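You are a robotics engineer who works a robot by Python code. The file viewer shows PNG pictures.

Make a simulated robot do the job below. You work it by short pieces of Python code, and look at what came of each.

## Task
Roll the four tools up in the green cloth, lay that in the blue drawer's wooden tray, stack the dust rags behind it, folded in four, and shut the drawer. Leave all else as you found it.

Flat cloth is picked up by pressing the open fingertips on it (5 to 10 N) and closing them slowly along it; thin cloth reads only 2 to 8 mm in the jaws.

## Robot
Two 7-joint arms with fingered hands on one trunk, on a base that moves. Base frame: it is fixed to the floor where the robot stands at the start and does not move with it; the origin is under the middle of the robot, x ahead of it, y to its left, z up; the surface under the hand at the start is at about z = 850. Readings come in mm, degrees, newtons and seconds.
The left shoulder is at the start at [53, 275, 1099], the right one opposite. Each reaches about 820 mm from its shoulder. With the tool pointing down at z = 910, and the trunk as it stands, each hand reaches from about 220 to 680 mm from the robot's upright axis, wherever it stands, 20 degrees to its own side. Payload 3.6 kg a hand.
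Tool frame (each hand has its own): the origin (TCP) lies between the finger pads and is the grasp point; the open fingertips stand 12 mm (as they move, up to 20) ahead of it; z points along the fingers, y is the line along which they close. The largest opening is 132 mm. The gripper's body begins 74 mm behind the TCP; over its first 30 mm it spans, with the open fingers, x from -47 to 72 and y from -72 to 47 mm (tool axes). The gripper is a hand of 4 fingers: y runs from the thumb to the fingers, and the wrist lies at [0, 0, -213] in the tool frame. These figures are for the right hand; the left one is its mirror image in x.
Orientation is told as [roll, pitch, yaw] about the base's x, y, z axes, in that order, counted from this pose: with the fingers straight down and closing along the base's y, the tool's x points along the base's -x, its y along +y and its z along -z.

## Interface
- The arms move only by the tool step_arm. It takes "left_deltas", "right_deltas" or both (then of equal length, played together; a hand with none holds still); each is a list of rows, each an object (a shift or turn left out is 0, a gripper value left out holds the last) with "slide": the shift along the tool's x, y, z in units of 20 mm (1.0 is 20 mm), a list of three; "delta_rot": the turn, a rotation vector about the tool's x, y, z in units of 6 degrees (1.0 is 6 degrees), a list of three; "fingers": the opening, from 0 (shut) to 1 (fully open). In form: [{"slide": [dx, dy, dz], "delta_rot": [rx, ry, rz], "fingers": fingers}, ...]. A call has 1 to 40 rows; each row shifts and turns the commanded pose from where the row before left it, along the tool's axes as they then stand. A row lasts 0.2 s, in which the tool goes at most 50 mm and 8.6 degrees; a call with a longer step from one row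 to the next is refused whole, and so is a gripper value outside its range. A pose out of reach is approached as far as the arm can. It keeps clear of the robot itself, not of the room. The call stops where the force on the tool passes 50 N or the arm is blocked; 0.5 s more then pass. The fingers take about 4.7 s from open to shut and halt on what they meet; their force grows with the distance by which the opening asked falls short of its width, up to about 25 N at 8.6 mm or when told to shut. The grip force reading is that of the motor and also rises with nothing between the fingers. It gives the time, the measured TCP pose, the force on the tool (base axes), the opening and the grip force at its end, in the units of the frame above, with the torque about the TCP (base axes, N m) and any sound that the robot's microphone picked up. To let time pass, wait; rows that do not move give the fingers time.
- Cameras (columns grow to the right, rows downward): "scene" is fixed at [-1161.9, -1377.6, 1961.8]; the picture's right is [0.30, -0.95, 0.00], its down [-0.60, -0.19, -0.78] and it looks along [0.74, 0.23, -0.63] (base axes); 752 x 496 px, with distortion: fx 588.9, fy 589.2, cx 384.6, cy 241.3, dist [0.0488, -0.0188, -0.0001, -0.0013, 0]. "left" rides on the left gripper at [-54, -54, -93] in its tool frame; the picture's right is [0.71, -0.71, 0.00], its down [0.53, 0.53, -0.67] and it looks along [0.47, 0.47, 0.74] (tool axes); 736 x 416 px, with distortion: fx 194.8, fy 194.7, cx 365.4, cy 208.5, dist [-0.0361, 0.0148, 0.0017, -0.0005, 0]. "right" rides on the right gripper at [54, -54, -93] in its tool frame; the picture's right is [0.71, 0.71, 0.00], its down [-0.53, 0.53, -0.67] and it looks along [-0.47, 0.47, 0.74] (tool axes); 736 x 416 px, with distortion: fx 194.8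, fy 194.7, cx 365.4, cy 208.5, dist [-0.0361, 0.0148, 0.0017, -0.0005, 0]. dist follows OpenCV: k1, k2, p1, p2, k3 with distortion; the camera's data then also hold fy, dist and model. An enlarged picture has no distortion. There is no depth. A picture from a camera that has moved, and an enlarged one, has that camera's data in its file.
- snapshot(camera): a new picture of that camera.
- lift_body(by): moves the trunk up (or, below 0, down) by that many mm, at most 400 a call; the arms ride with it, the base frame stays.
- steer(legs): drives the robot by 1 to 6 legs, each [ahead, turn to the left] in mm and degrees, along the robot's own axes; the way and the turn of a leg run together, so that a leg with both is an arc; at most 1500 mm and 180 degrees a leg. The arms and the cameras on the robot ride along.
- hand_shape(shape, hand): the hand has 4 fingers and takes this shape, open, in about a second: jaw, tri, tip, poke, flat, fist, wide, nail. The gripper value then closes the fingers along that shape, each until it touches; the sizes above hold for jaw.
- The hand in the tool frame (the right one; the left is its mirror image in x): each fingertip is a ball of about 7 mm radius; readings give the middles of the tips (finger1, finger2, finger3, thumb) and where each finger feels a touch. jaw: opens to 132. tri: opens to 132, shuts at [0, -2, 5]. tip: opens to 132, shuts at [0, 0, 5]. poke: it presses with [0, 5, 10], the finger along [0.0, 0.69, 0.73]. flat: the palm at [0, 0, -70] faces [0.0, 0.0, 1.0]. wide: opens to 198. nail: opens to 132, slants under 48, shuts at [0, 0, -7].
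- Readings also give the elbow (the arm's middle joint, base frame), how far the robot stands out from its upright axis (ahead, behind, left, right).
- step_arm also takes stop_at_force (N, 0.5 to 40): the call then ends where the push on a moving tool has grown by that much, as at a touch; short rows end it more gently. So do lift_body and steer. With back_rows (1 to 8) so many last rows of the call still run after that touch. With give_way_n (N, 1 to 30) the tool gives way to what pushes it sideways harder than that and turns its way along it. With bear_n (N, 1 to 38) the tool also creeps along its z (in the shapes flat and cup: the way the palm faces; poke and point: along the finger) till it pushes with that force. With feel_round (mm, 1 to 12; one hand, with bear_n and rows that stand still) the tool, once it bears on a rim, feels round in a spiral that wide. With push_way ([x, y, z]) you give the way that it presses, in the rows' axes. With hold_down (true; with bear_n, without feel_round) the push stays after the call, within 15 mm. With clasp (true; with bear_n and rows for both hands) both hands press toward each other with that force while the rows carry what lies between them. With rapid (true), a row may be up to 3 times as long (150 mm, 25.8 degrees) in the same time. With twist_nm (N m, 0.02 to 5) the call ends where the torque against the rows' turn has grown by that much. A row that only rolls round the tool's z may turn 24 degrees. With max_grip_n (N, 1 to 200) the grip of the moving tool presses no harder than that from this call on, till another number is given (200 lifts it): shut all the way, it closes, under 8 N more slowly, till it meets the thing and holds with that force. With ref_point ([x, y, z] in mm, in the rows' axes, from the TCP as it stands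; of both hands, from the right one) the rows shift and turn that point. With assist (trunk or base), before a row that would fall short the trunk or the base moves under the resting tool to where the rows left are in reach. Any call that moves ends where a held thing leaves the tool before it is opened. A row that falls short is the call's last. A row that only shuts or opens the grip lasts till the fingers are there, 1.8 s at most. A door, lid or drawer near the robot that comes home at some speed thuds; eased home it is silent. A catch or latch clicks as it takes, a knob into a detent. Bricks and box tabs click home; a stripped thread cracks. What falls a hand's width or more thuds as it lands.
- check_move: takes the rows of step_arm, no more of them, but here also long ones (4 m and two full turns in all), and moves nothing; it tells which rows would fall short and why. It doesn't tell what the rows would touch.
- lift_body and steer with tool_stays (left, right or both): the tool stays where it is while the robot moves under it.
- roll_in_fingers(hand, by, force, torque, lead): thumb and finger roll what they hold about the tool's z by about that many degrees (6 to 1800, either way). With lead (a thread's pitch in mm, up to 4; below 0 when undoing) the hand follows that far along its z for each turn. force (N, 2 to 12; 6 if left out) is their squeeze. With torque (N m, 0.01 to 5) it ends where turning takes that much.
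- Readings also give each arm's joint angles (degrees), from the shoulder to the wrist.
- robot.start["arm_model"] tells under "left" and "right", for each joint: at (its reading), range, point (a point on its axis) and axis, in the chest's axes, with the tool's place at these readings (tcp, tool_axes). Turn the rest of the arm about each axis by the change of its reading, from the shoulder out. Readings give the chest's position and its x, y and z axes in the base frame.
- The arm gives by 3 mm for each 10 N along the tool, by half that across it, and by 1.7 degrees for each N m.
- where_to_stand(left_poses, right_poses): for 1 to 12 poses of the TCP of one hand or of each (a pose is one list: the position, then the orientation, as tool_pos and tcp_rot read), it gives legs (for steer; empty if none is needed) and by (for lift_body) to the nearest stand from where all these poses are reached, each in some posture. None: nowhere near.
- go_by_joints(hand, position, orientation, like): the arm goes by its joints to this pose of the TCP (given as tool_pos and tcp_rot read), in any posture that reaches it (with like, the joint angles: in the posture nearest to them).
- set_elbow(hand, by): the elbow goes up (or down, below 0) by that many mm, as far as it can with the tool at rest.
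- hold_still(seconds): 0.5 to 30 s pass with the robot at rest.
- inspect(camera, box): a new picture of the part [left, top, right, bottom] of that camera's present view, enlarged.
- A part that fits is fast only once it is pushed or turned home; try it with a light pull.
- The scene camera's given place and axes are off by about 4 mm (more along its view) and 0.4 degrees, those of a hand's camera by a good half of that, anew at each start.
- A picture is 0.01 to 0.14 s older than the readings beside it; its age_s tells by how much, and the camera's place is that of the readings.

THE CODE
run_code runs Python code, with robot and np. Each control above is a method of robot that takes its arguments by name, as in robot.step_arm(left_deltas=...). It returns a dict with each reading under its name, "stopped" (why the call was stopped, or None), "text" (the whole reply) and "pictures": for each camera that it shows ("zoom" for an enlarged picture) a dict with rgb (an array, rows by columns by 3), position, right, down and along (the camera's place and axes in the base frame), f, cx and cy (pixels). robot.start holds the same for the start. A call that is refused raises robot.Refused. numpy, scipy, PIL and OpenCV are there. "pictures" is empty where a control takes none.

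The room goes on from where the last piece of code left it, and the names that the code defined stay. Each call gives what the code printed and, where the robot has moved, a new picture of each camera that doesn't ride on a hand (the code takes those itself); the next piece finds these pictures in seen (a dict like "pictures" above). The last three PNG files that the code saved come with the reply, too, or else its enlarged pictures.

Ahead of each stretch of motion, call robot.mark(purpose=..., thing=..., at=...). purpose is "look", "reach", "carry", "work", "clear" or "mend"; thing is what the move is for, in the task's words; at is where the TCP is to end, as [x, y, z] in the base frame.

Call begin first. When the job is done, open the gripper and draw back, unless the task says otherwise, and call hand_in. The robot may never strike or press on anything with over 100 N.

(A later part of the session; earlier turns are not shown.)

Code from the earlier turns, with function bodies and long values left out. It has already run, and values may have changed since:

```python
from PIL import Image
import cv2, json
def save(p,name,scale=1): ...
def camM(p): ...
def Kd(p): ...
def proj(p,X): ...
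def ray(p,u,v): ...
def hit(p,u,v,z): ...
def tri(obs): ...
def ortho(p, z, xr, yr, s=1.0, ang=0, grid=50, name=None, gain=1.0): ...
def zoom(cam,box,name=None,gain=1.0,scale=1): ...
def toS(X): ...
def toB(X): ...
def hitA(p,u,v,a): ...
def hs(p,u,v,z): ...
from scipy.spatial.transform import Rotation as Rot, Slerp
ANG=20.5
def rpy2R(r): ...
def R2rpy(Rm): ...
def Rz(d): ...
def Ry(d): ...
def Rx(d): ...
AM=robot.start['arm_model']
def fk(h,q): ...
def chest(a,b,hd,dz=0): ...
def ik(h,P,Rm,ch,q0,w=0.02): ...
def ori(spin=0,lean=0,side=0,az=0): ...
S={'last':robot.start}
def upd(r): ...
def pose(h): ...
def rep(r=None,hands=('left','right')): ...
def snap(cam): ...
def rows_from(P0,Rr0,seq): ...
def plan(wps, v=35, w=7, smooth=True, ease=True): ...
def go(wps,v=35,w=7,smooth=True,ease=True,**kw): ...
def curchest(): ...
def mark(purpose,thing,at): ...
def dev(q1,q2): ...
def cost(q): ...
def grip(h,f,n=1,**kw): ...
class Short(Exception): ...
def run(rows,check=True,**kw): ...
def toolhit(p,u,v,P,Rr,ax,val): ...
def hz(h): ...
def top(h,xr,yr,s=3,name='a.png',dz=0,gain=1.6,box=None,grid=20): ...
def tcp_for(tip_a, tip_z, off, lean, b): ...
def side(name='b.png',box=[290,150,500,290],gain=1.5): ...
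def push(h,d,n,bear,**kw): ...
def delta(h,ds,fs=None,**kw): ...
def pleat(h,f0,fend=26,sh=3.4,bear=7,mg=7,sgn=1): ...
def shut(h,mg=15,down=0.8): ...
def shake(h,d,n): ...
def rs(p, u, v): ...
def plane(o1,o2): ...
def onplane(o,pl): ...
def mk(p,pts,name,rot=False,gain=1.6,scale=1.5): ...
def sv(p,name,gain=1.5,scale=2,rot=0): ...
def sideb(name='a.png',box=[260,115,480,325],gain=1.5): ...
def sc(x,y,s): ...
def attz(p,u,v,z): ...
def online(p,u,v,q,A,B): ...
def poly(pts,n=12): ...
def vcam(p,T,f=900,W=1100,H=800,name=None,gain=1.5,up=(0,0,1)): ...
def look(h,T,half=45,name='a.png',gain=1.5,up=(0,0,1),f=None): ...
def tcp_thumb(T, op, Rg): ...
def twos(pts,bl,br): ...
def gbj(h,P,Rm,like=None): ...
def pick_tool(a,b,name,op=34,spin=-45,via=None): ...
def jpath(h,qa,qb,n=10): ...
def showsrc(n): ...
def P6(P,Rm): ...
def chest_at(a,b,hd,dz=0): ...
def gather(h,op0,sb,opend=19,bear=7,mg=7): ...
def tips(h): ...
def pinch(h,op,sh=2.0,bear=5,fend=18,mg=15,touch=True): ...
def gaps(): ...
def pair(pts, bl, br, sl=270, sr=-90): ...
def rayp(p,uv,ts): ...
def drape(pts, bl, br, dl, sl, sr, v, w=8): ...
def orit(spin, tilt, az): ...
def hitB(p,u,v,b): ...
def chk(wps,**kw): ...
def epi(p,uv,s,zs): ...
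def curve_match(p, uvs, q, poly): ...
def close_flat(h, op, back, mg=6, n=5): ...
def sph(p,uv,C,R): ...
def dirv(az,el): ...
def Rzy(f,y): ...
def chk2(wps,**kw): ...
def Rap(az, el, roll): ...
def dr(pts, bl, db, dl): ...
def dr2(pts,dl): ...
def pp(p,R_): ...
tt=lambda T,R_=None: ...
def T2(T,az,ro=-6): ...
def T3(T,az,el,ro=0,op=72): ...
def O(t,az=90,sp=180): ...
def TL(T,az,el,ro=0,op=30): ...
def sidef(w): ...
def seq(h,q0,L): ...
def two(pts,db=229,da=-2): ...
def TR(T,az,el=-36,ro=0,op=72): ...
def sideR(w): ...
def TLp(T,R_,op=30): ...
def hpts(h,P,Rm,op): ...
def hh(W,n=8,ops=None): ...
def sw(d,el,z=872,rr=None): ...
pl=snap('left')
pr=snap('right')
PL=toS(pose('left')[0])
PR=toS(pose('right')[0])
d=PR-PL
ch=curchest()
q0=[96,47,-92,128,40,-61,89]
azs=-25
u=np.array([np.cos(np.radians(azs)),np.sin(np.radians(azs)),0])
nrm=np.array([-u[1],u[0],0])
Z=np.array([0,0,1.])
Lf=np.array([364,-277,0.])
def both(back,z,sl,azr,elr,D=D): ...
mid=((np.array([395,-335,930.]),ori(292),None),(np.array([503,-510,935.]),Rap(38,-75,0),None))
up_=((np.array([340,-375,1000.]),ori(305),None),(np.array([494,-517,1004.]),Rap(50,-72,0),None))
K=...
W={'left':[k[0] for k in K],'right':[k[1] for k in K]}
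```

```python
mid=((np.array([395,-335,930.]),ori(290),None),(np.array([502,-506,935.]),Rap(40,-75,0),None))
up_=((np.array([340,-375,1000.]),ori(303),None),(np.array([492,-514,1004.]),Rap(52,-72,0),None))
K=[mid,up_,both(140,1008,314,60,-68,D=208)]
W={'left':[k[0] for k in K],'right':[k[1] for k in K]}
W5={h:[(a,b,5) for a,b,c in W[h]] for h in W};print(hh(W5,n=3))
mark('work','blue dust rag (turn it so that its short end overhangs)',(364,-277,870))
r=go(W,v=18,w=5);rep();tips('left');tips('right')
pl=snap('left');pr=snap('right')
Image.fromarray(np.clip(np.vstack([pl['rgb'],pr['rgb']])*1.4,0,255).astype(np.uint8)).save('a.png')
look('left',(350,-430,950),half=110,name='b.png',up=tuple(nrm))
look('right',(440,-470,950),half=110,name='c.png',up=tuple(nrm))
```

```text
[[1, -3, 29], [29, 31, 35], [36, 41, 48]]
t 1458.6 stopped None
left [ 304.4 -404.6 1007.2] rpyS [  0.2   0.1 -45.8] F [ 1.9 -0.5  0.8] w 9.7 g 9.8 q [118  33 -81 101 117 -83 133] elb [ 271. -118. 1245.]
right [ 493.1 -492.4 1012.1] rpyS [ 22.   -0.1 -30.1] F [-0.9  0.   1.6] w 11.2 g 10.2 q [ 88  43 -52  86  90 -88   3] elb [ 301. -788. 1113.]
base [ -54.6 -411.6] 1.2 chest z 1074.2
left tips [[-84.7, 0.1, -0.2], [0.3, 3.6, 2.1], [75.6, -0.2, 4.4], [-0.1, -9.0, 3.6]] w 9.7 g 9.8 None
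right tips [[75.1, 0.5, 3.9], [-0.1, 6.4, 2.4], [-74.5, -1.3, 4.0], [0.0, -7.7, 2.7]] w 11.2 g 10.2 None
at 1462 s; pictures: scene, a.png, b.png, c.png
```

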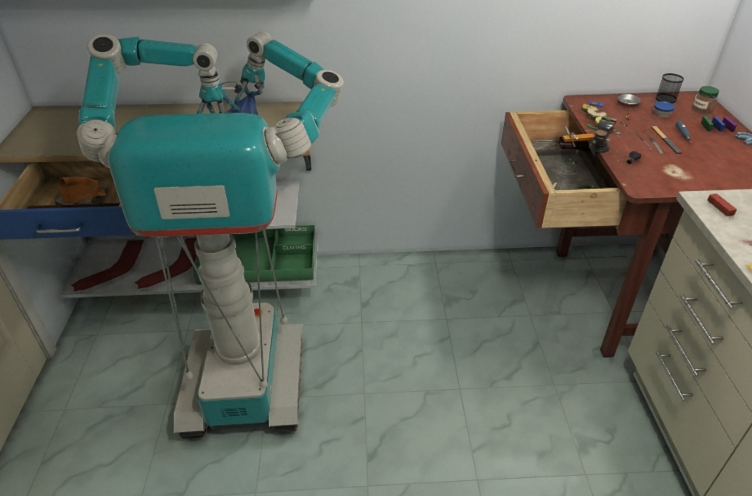

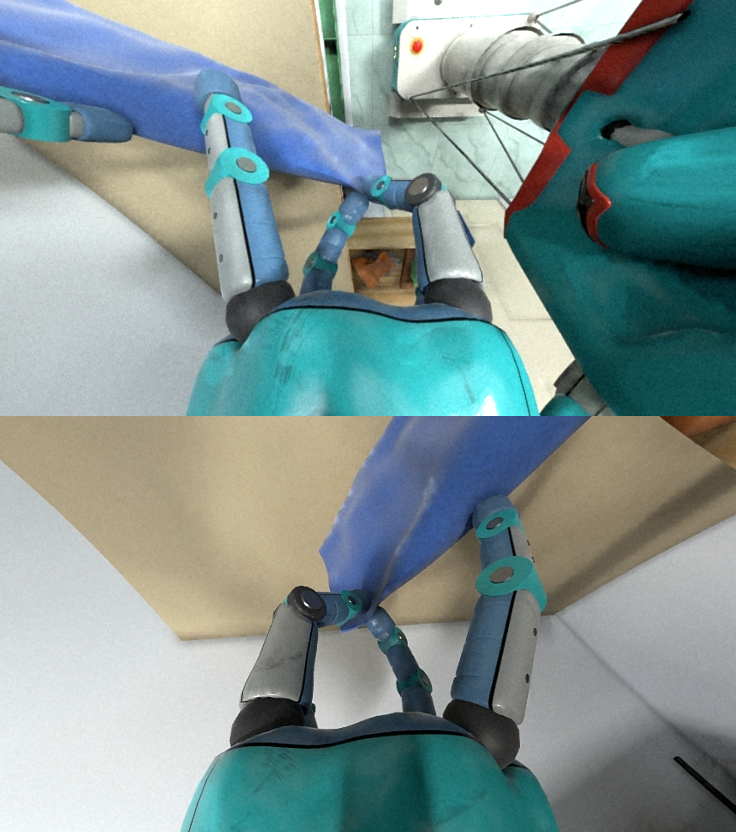

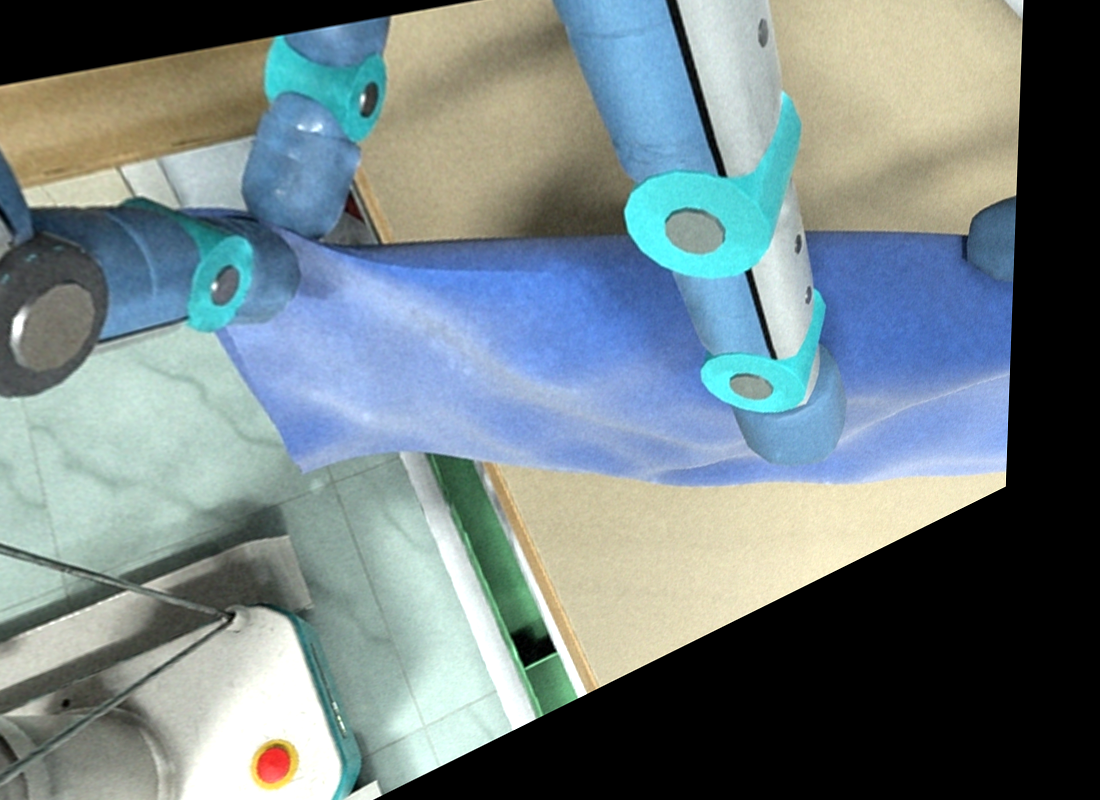

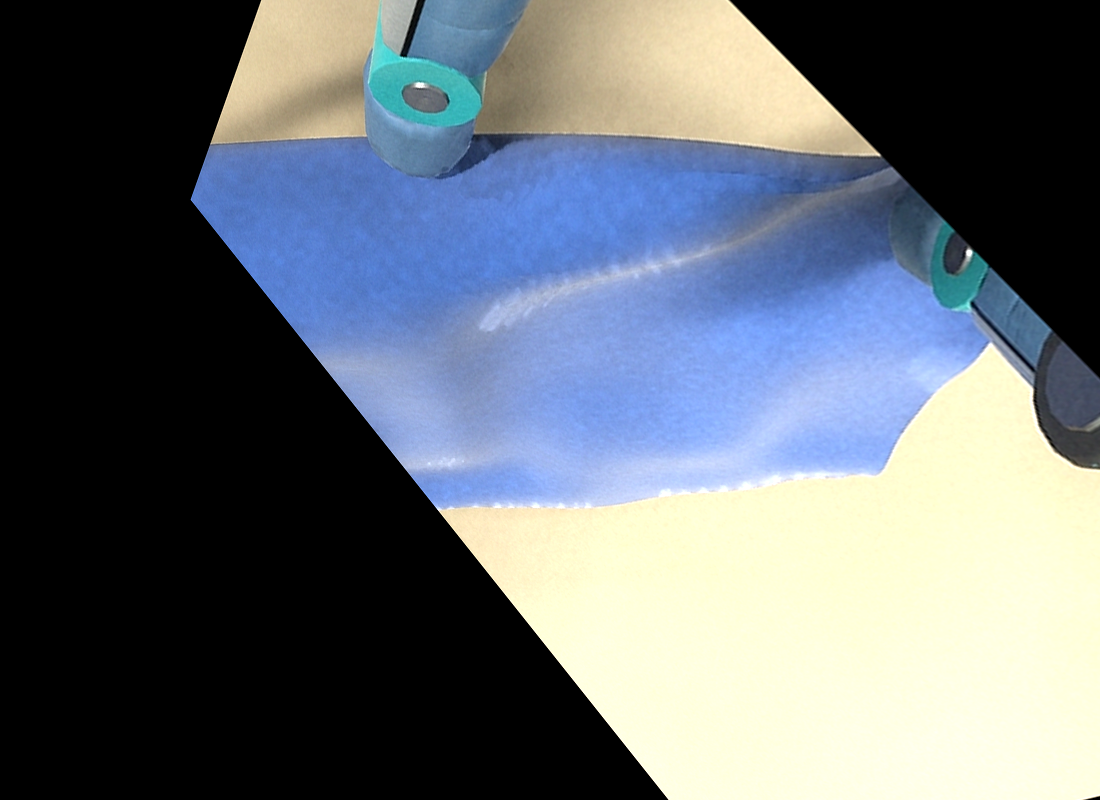

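```python
zoom('scene',[190,70,280,125],'a.png',gain=1.6,scale=1.4)
def orthoV(p,O_,u_,lr,zr,s=3,gain=1.5):
    l=np.arange(lr[0],lr[1],1/s);z=np.arange(zr[1],zr[0],-1/s);Zz,Ll=np.meshgrid(z,l,indexing='ij')
    X=O_[None,None]+Ll[...,None]*u_;X[...,2]=Zz
    uv=np.asarray(proj(p,toB(X).reshape(-1,3))).reshape(Ll.shape+(2,)).astype(np.float32)
    im=cv2.remap(p['rgb'],uv[...,0],uv[...,1],cv2.INTER_CUBIC);im=np.clip(im*gain,0,255).astype(np.uint8)
    for g in range(int(np.ceil(zr[0]/20)*20),int(zr[1]),20):
        r_=int((zr[1]-g)*s);cv2.line(im,(0,r_),(15,r_),(255,255,0),1);cv2.putText(im,str(g),(16,r_+3),0,0.4,(255,255,0),1)
    for g in range(int(np.ceil(lr[0]/20)*20),int(lr[1]),20):
        c_=int((g-lr[0])*s);cv2.line(im,(c_,0),(c_,12),(255,255,0),1);cv2.putText(im,str(g),(c_-8,24),0,0.4,(255,255,0),1)
    return im
PL=toS(pose('left')[0])
Image.fromarray(np.vstack([orthoV(pl,PL,u,(-60,280),(840,1030),2.5),orthoV(pr,PL,u,(-60,280),(840,1030),2.5)])).save('b.png')
```

```text
at 1466 s; pictures: a.png, b.png
```

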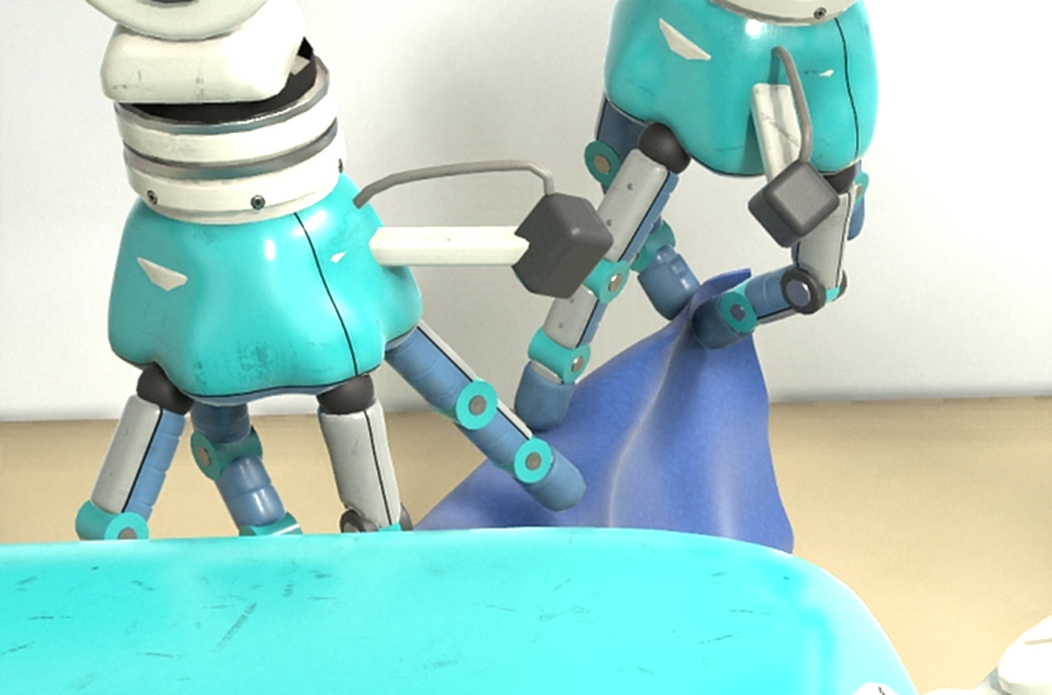

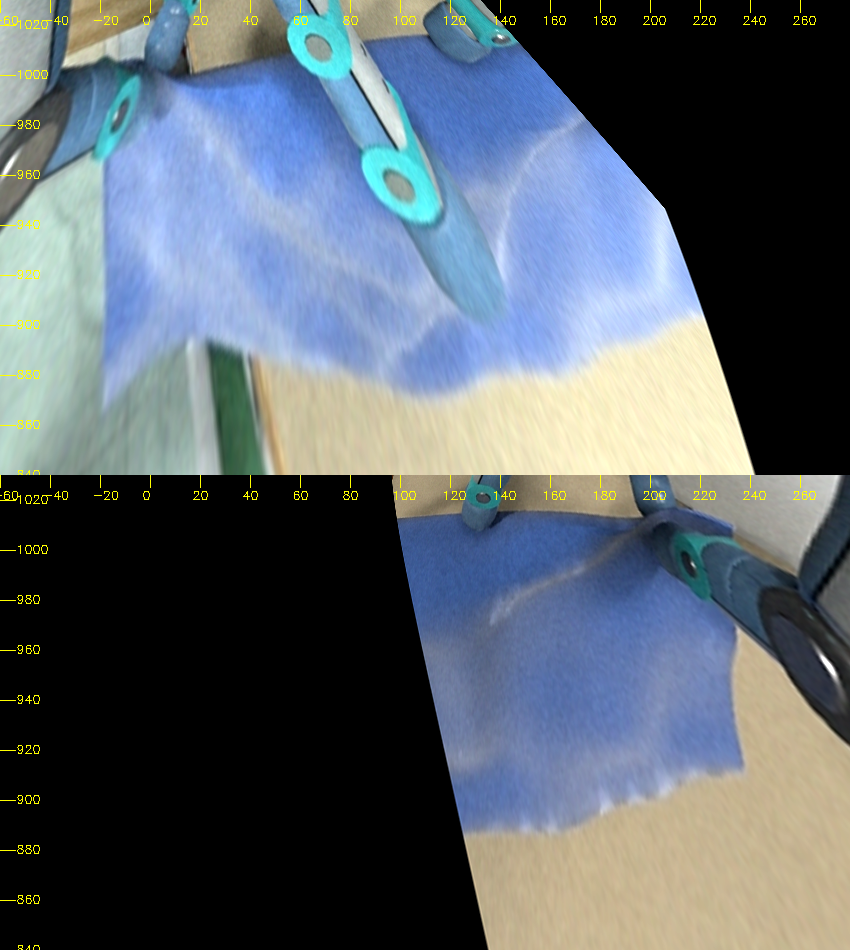

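```python
K=[both(132,978,315,60,-68,D=212),both(92,932,317,61,-66,D=213),both(48,893,320,63,-64,D=213),both(15,872,322,65,-63,D=213),both(0,866,322,65,-63,D=213)]
W={'left':[k[0] for k in K],'right':[k[1] for k in K]}
r=go(W,v=14,w=5);rep();tips('left');tips('right')
pl=snap('left');pr=snap('right')
Image.fromarray(np.clip(np.vstack([pl['rgb'],pr['rgb']])*1.4,0,255).astype(np.uint8)).save('a.png')
o1=ortho(pl,852,(260,620),(-540,-220),2,ang=ANG,gain=1.5,grid=50);o2=ortho(pr,857,(260,620),(-540,-220),2,ang=ANG,gain=1.5,grid=50)
Image.fromarray(np.hstack([o1,o2])).save('b.png')
```

```text
t 1473.0 stopped None
left [ 364.  -277.3  865.8] rpyS [ -0.1  -0.1 -38.3] F [ 1.8 -0.5  0.6] w 9.4 g 10.5 q [102  48 -95 109 100 -70 129] elb [ 274.  -16. 1172.]
right [ 556.7 -366.9  871.3] rpyS [ 26.9  -0.1 -25.1] F [-1.8 -0.8  4.1] w 11.2 g 9.9 q [ 84  17 -60  54  81 -69 -14] elb [ 315. -662. 1046.]
base [ -54.7 -411.7] 1.2 chest z 1074.0
left tips [[-84.7, 0.1, -0.2], [-0.3, 5.6, 1.5], [75.6, -0.2, 4.4], [-0.1, -9.0, 3.6]] w 9.4 g 10.5 None
right tips [[75.1, 0.5, 3.9], [-0.1, 6.4, 2.4], [-74.5, -1.3, 4.0], [0.0, -7.7, 2.7]] w 11.2 g 9.9 None
at 1473 s; pictures: scene, a.png, b.png
```

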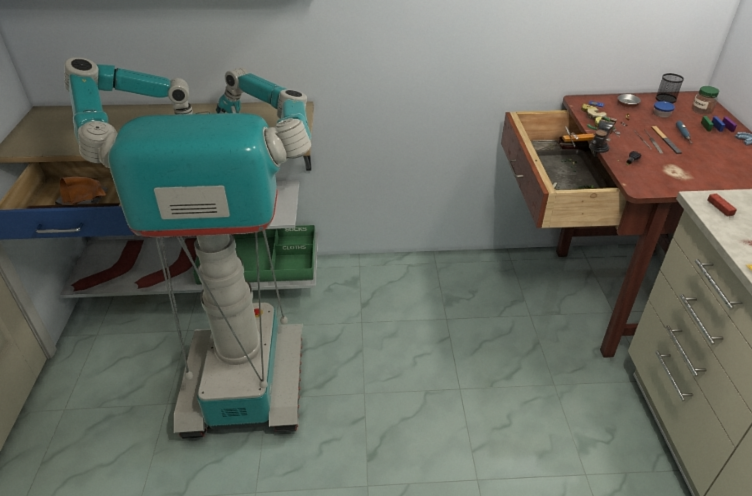

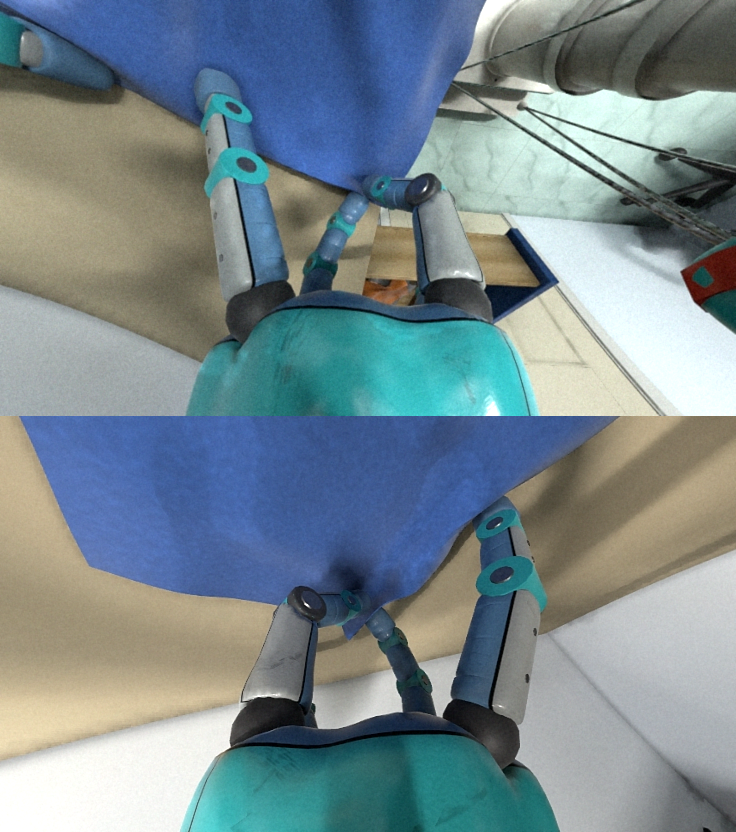

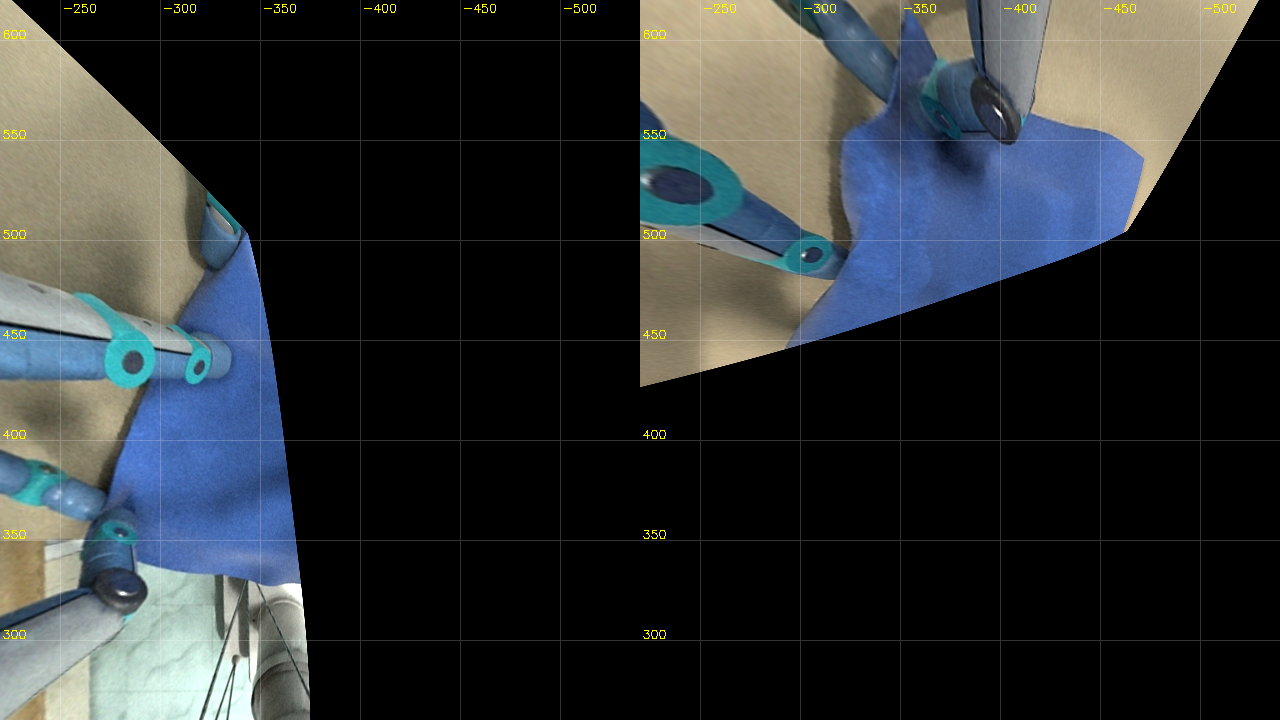

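```python
ch=curchest()
PL,RLn=toS(pose('left')[0]),pose('left')[1]
WL=[(PL+nrm*5+Z*5,RLn,26),(PL+nrm*3+Z*35,RLn,40),((352,-305,925),Rap(15,-72,0),60),TL((316,-326,868),-25,-42,0,72)]
print(WL[-1][0]);print(chk2({'left':WL[1:]},v=25,w=7));print(hh({'left':WL},n=3))
seq('left',S['last']['left_joint angles'],[(np.round(w[0]),w[1],i) for i,w in enumerate(WL)]+[(TL(T,-25,el,0,72)[0].round(),TL(T,-25,el,0,72)[1],T) for T,el in (((312,-326,830),-38),((315,-326,815),-36),((336,-330,815),-36))])
```

```text
[ 339.4 -336.9  902.6]
(16, 'every row is in reach')
[[9, 8, 7], [8, 11, 14], [38, 48, 60], [75, 79, 89]]
0 [ 366. -273.  871.] [102.  49. -95. 109. 101. -71. 128.] 0.0 [ 273.  -14. 1173.]
1 [ 365. -275.  901.] [105.  50. -93. 109. 104. -73. 127.] 0.0 [ 267.  -12. 1189.]
2 [ 352 -305  925] [112.  45. -93. 120.  89. -75. 112.] 0.0 [ 269.  -49. 1222.]
3 [ 339. -337.  903.] [ 147.   18. -141.  141.   12.  -49.  169.] 1.5 [ 192. -221. 1331.]
(312, -326, 830) [ 333. -336.  866.] [ 136.   13. -140.  141.   10.  -64.  169.] 1.8 [ 233. -232. 1280.]
(315, -326, 815) [ 335. -335.  852.] [ 132.   12. -141.  140.    9.  -70.  169.] 0.0 [ 247. -234. 1257.]
(336, -330, 815) [ 356. -339.  852.] [ 132.   13. -142.  137.    8.  -66.  168.] 0.0 [ 247. -229. 1260.]
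at 1473 s; pictures: scene
```

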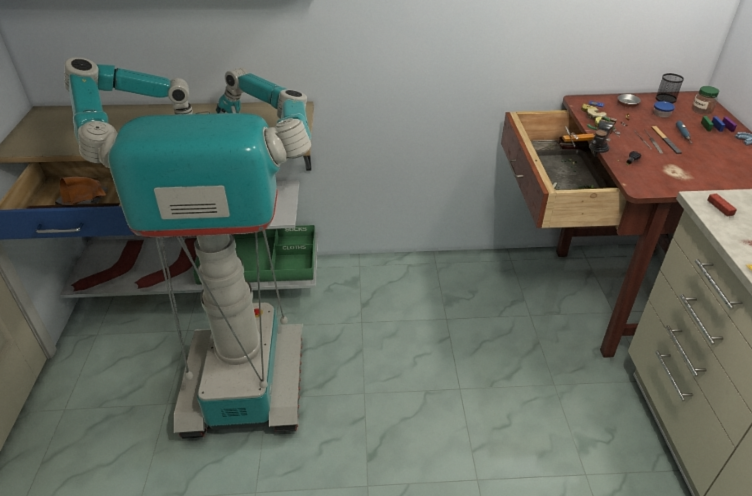

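```python
for az in (-25,-20):
    W_=[WL[1],((356,-308,922),Rap(15,-72,0),60),TL((322,-328,868),az,-44,0,72),TL((313,-327,835),az,-39,0,72),TL((318,-328,815),az,-36,0,72),TL((336,-331,815),az,-36,0,72),TL((336,-331,850),az,-45,0,30)]
    print(az,chk2({'left':W_},v=25,w=7))
```

```text
-25 (20, 'every row is in reach')
-20 (19, 'every row is in reach')
at 1473 s; pictures: scene
```

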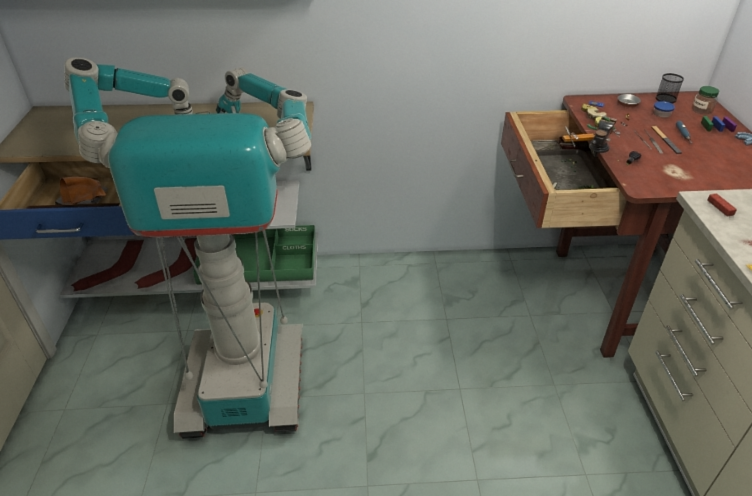

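```python
mark('clear','blue dust rag (let go of its fold)',tuple(PL+nrm*3+Z*35))
Pl,Rl=pose('left');Pr_,Rr_=pose('right')
dl=(Rl.T@toB(nrm*5+Z*4)/20/4).tolist();dr=(Rr_.T@toB(Z*2.5)/20/4).tolist()
r=upd(robot.step_arm(left_deltas=[{'slide':dl,'fingers':26/132}]*4+[{}],right_deltas=[{'slide':dr}]*4+[{}]));tips('left')
mark('reach','blue dust rag (middle of its short end)',(345,-338,903))
r=go({'left':[(PL+nrm*3+Z*35,RLn,40),((356,-308,922),Rap(15,-72,0),60),TL((320,-328,868),-25,-44,0,72)]},v=25,w=7);rep();tips('left')
pl=snap('left');pr=snap('right')
Image.fromarray(np.clip(np.vstack([pl['rgb'],pr['rgb']])*1.4,0,255).astype(np.uint8)).save('a.png')
ortho(pl,850,(280,560),(-480,-220),3,ang=ANG,gain=1.5,grid=20,name='b.png')
look('left',(335,-330,845),half=85,name='c.png',gain=1.6)
```

```text
left tips [[-93.3, -0.1, -5.7], [0.4, 20.3, 4.7], [96.8, -0.4, -9.5], [0.9, -20.4, 5.4]] w 26.3 g 0.0 None
t 1477.8 stopped None
left [ 344.2 -339.4  902.1] rpyS [  45.9    0.2 -114.6] F [ 1.8 -0.6  0.9] w 71.3 g 0.0 q [ 107   46 -102  141   36  -70  110] elb [ 275.  -32. 1190.]
right [ 557.1 -366.6  873.7] rpyS [ 27.   -0.1 -25.1] F [-1.1  0.1  2.3] w 11.2 g 9.3 q [ 84  17 -59  54  81 -69 -14] elb [ 315. -662. 1047.]
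base [ -54.7 -411.7] 1.2 chest z 1073.3
left tips [[-93.3, -0.1, -5.7], [-0.6, 43.2, 4.4], [96.0, -0.6, -9.1], [-0.1, -41.9, 4.8]] w 71.3 g 0.0 None
at 1478 s; pictures: scene, a.png, b.png, c.png
```

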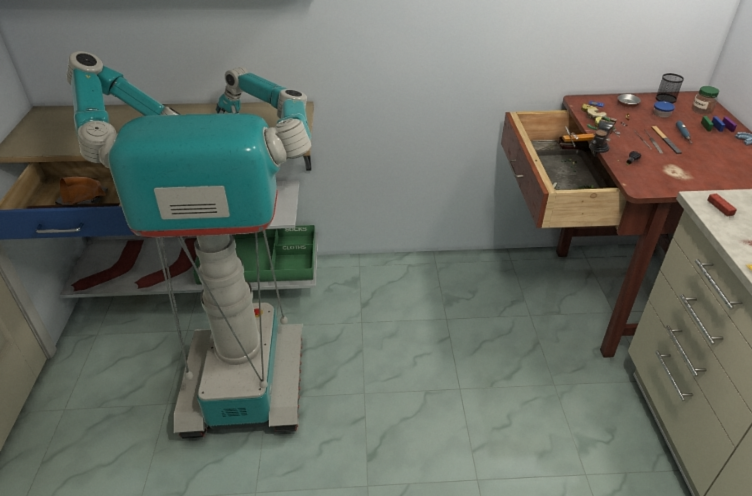

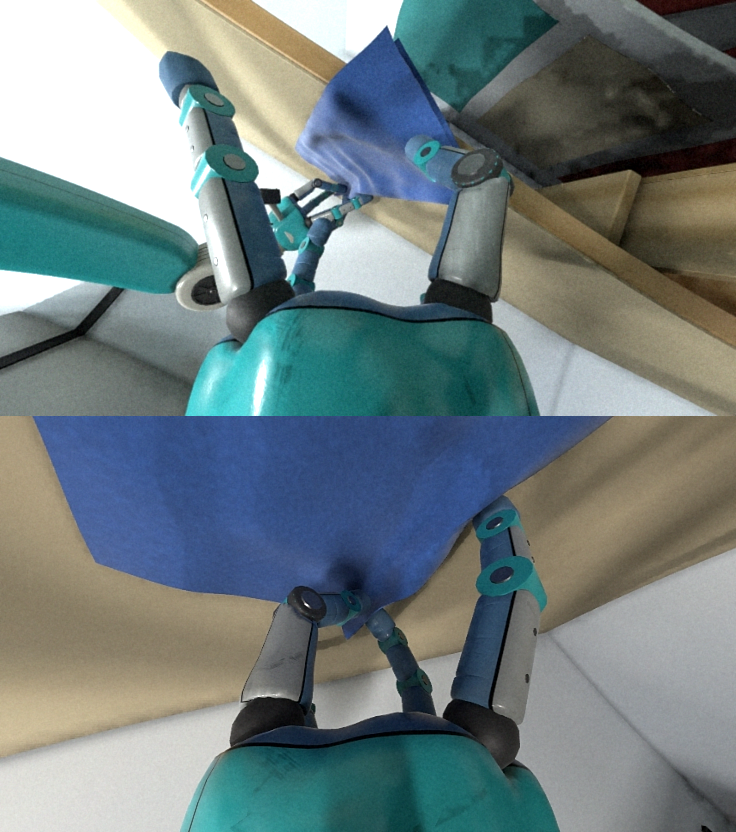

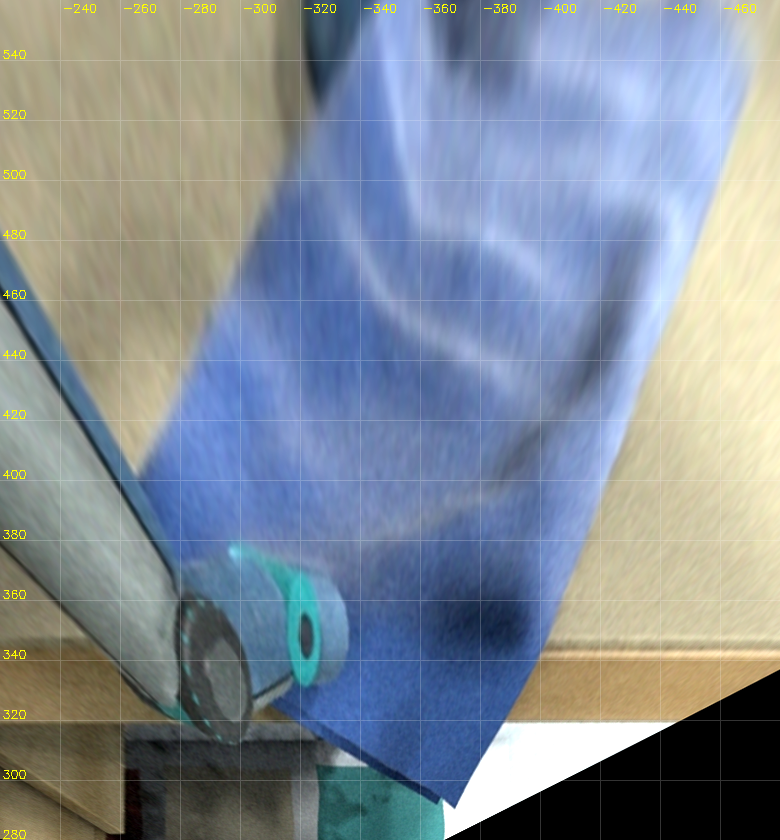

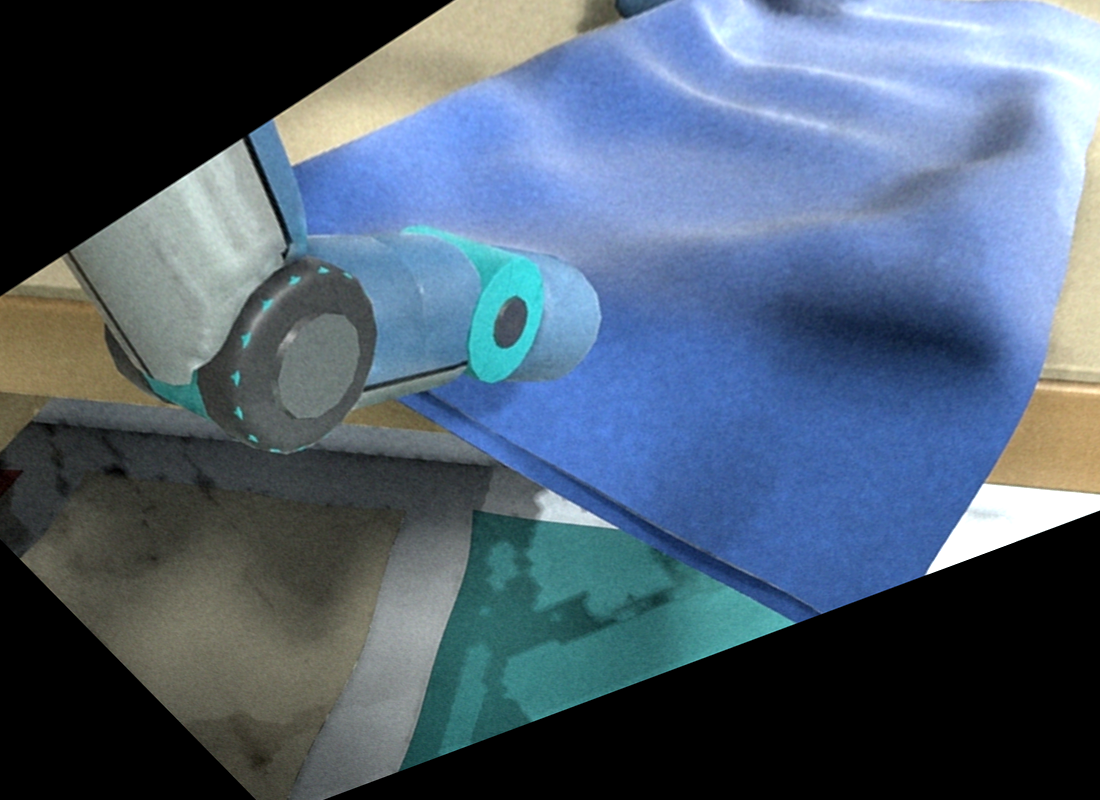

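```python
W_=[TL((314,-320,840),-25,-40,2,72),TL((316,-321,820),-25,-36,3,72),TL((331,-326,819),-25,-36,3,72),TL((333,-327,829),-25,-38,2,72)]
print(chk2({'left':W_},v=10,w=4))
r=go({'left':W_},v=10,w=4);rep(hands=('left',))
def thumb(h='left'):
    P,Rr=pose(h);t=np.array(S['last'][h+'_fingertips']);return toS(P+Rr@t[3]).round(1)
print(thumb())
r=delta('left',[[1.2,0,0]]*7,stop_at_force=1.5);rep(hands=('left',));print(thumb())
look('left',(335,-330,840),half=60,name='a.png',gain=1.7)
```

```text
(9, 'every row is in reach')
t 1480.1 stopped None
left [ 353.3 -338.6  864.6] rpyS [  52.1    1.6 -116.4] F [ 2.1 -0.7  0.9] w 71.3 g 0.0 q [  99   43 -108  139   17  -74  113] elb [ 287.  -35. 1146.]
base [ -54.7 -411.7] 1.2 chest z 1077.1
[ 334.  -328.   828.6]
t 1482.4 stopped stopped in row 7 (left hand): the force on the tool changed by as much as was asked; the commanded pose now lies on the row's line, as far along as the tool got
left [ 360.4 -338.9  863.9] rpyS [  52.1    1.6 -116.4] F [ 0.9 -0.9  1.5] w 71.6 g 0.1 q [  99   43 -108  138   18  -72  112] elb [ 287.  -33. 1146.]
base [ -54.7 -411.7] 1.2 chest z 1077.0
left_touch [None, None, None, [3.3, -40.5, 8.8]]
[ 340.5 -328.2  827. ]
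at 1482 s; pictures: scene, a.png
```

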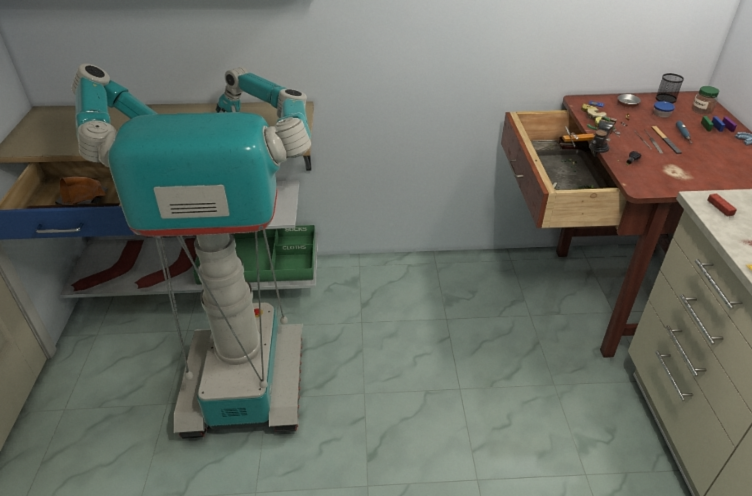

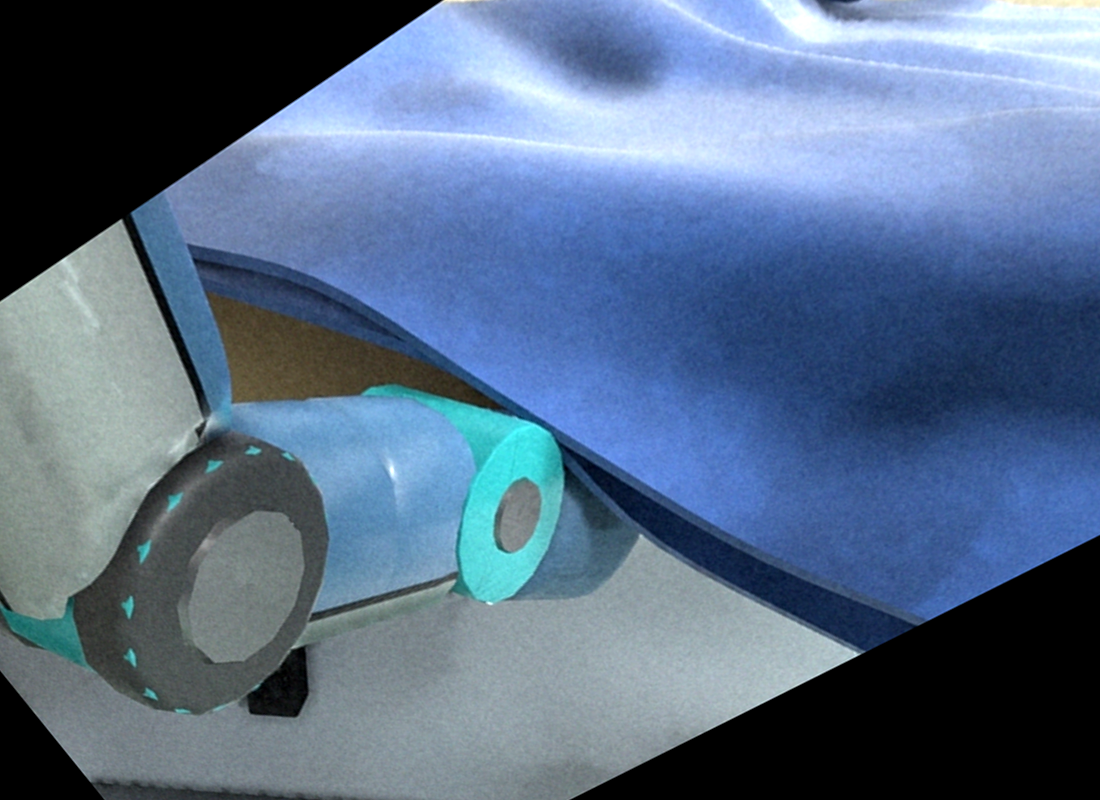

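```python
r=go({'left':[TL((339,-328.5,832),-25,-39,2,72),TL((339,-329,843),-25,-42,1,72)]},v=5,w=3);rep(hands=('left',));print(thumb())
look('left',(338,-330,850),half=55,name='a.png',gain=1.7)
```

```text
t 1483.6 stopped None
left [ 362.2 -340.4  878.1] rpyS [  48.2    0.4 -116. ] F [ 1.9 -0.6  0.9] w 72.0 g 0.0 q [ 102   45 -106  137   27  -68  110] elb [ 281.  -30. 1168.]
base [ -54.6 -411.6] 1.2 chest z 1077.0
[ 340.3 -330.   842.1]
at 1484 s; pictures: scene, a.png
```

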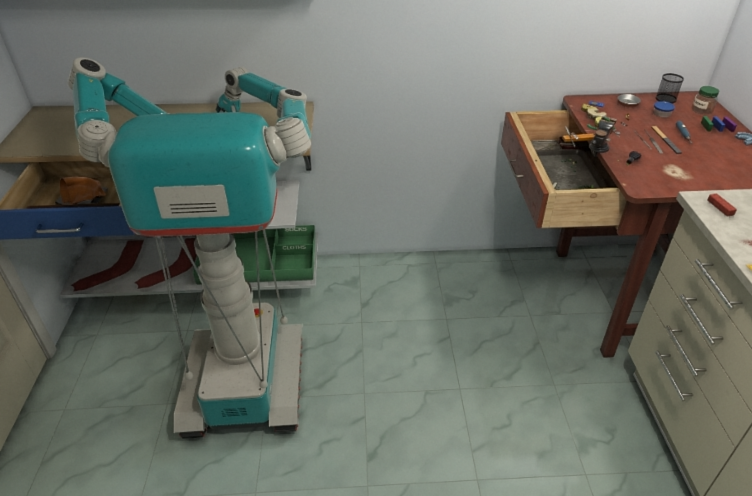

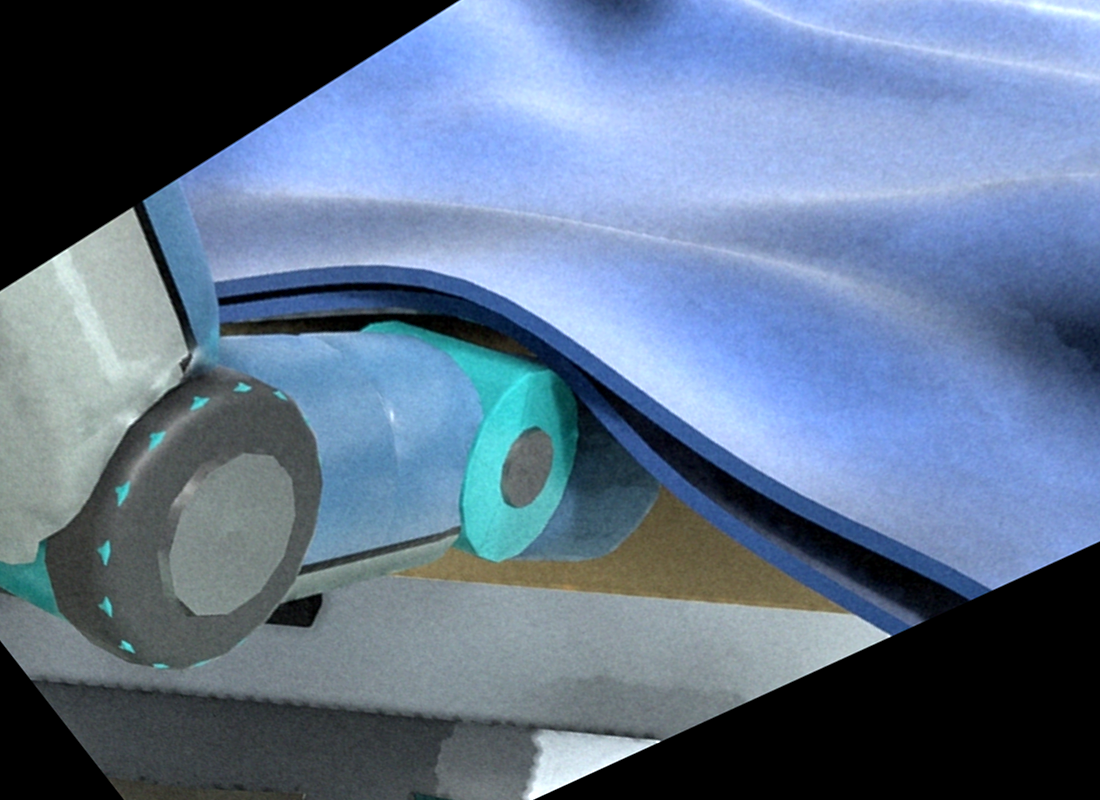

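```python
def rows_thumb(h,T0,T1,op0,op1,R0_,R1_,n):
    P,Rr=pose(h);sq=[];sl=Slerp([0,1],Rot.from_matrix([R0_,R1_]))
    for i in range(1,n+1):
        t=i/n;op=op0+(op1-op0)*t;Rm=sl(t).as_matrix();T=np.array(T0)*(1-t)+np.array(T1)*t
        sq.append((toB(tcp_thumb(T,op,Rm)),Rm,op/132))
    return {h+'_deltas':rows_from(P,Rr,sq)}
rows=rows_thumb('left',(339,-329,843),(339.5,-329,851),72,24,Rap(-25,-42,1),Rap(-25,-42,2),10)
r=run(rows);rep(hands=('left',));print(thumb());tips('left')
look('left',(338,-330,858),half=50,name='a.png',gain=1.7)
```

```text
t 1486.2 stopped None
left [ 347.5 -333.5  868.3] rpyS [  47.8    1.8 -116.1] F [ 1.8 -1.2  0.3] w 25.6 g 0.1 q [ 101   44 -107  140   25  -72  111] elb [ 284.  -31. 1159.]
base [ -54.6 -411.6] 1.2 chest z 1077.0
[ 339.8 -329.9  853.5]
left tips [[-94.2, -0.4, -7.0], [0.0, 17.1, 3.8], [94.7, -0.5, -8.6], [-0.6, -16.7, 3.6]] w 25.6 g 0.1 None
at 1486 s; pictures: scene, a.png
```

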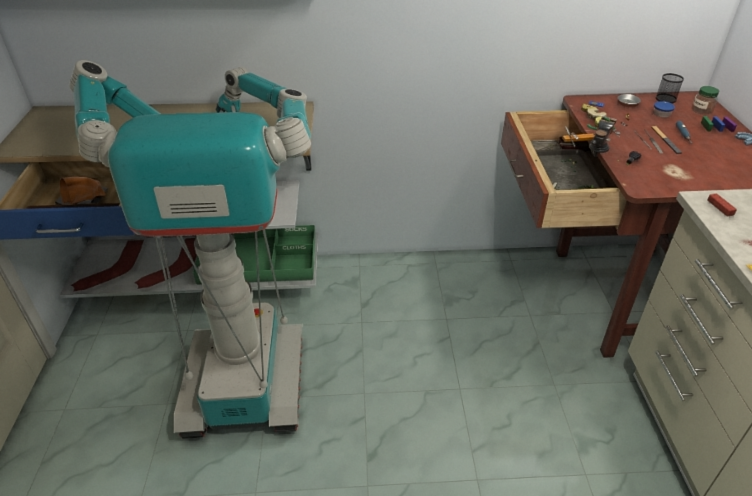

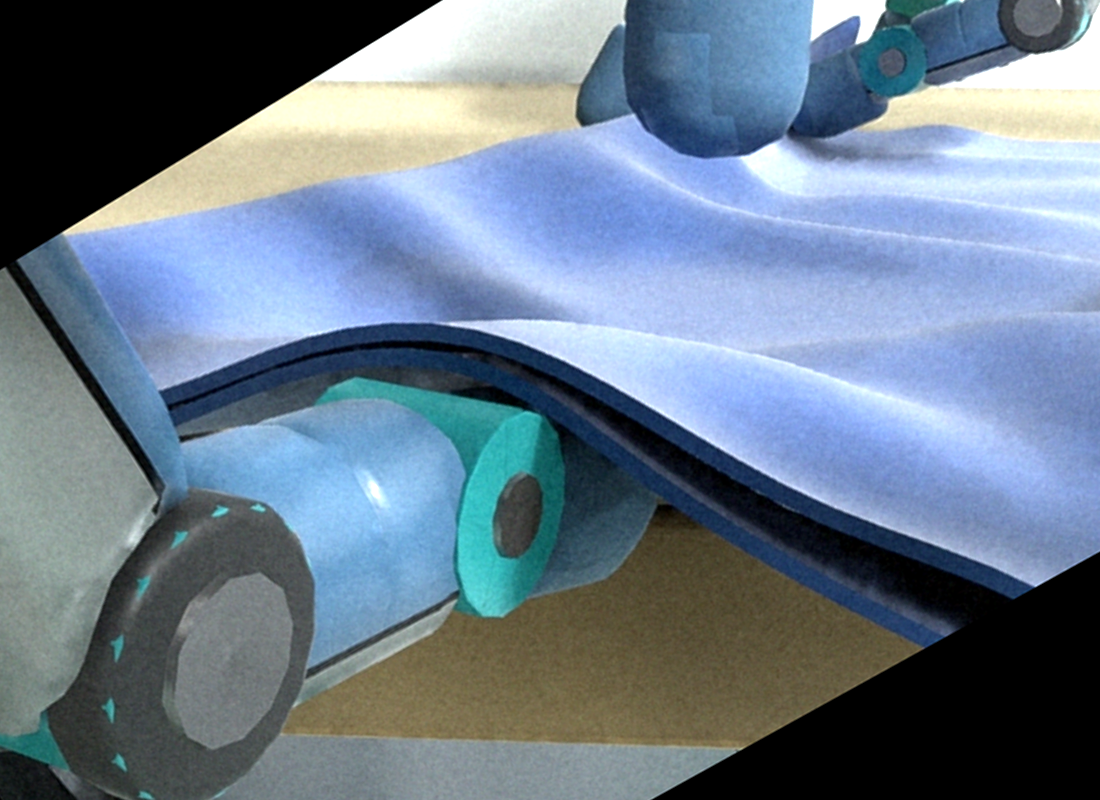

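```python
mark('work','blue dust rag (pinch its short end)',(342,-331,864))
r=close_flat('left',22,tuple(-u*6+Z*-4),mg=10,n=4)
r=shut('left',mg=10,down=0);rep();tips('left')
look('left',(338,-330,860),half=50,name='a.png',gain=1.7)
pl=snap('left');pr=snap('right')
Image.fromarray(np.clip(np.vstack([pl['rgb'],pr['rgb']])*1.4,0,255).astype(np.uint8)).save('b.png')
```

```text
left tips [[-95.8, -0.3, -10.1], [0.4, 3.7, 9.2], [95.2, 0.4, -8.2], [-0.2, -10.2, 5.2]] w 0.0 g 4.4 [None, None, None, [5.1, -12.5, 13.7]]
left shut gap 13.4 w 0.0 g 4.4 None
t 1489.3 stopped None
left [ 341.9 -331.4  863.7] rpyS [  47.6    1.5 -116. ] F [-0.4 -0.2  1. ] w 0.0 g 4.4 q [ 100   43 -108  140   23  -72  112] elb [ 284.  -33. 1157.]
right [ 557.1 -366.6  873.7] rpyS [ 27.   -0.1 -25.1] F [-1.4  0.3  2.1] w 11.2 g 10.4 q [ 83  17 -60  54  81 -68 -15] elb [ 313. -661. 1051.]
base [ -54.6 -411.6] 1.2 chest z 1080.9
left_touch [None, None, None, [4.5, -9.8, 14.3]]
left tips [[-84.7, 0.1, -0.5], [0.2, 4.2, 9.1], [86.9, -0.4, -1.5], [0.1, -9.2, 5.5]] w 0.0 g 4.4 [None, None, None, [4.5, -9.8, 14.3]]
at 1489 s; pictures: scene, a.png, b.png
```

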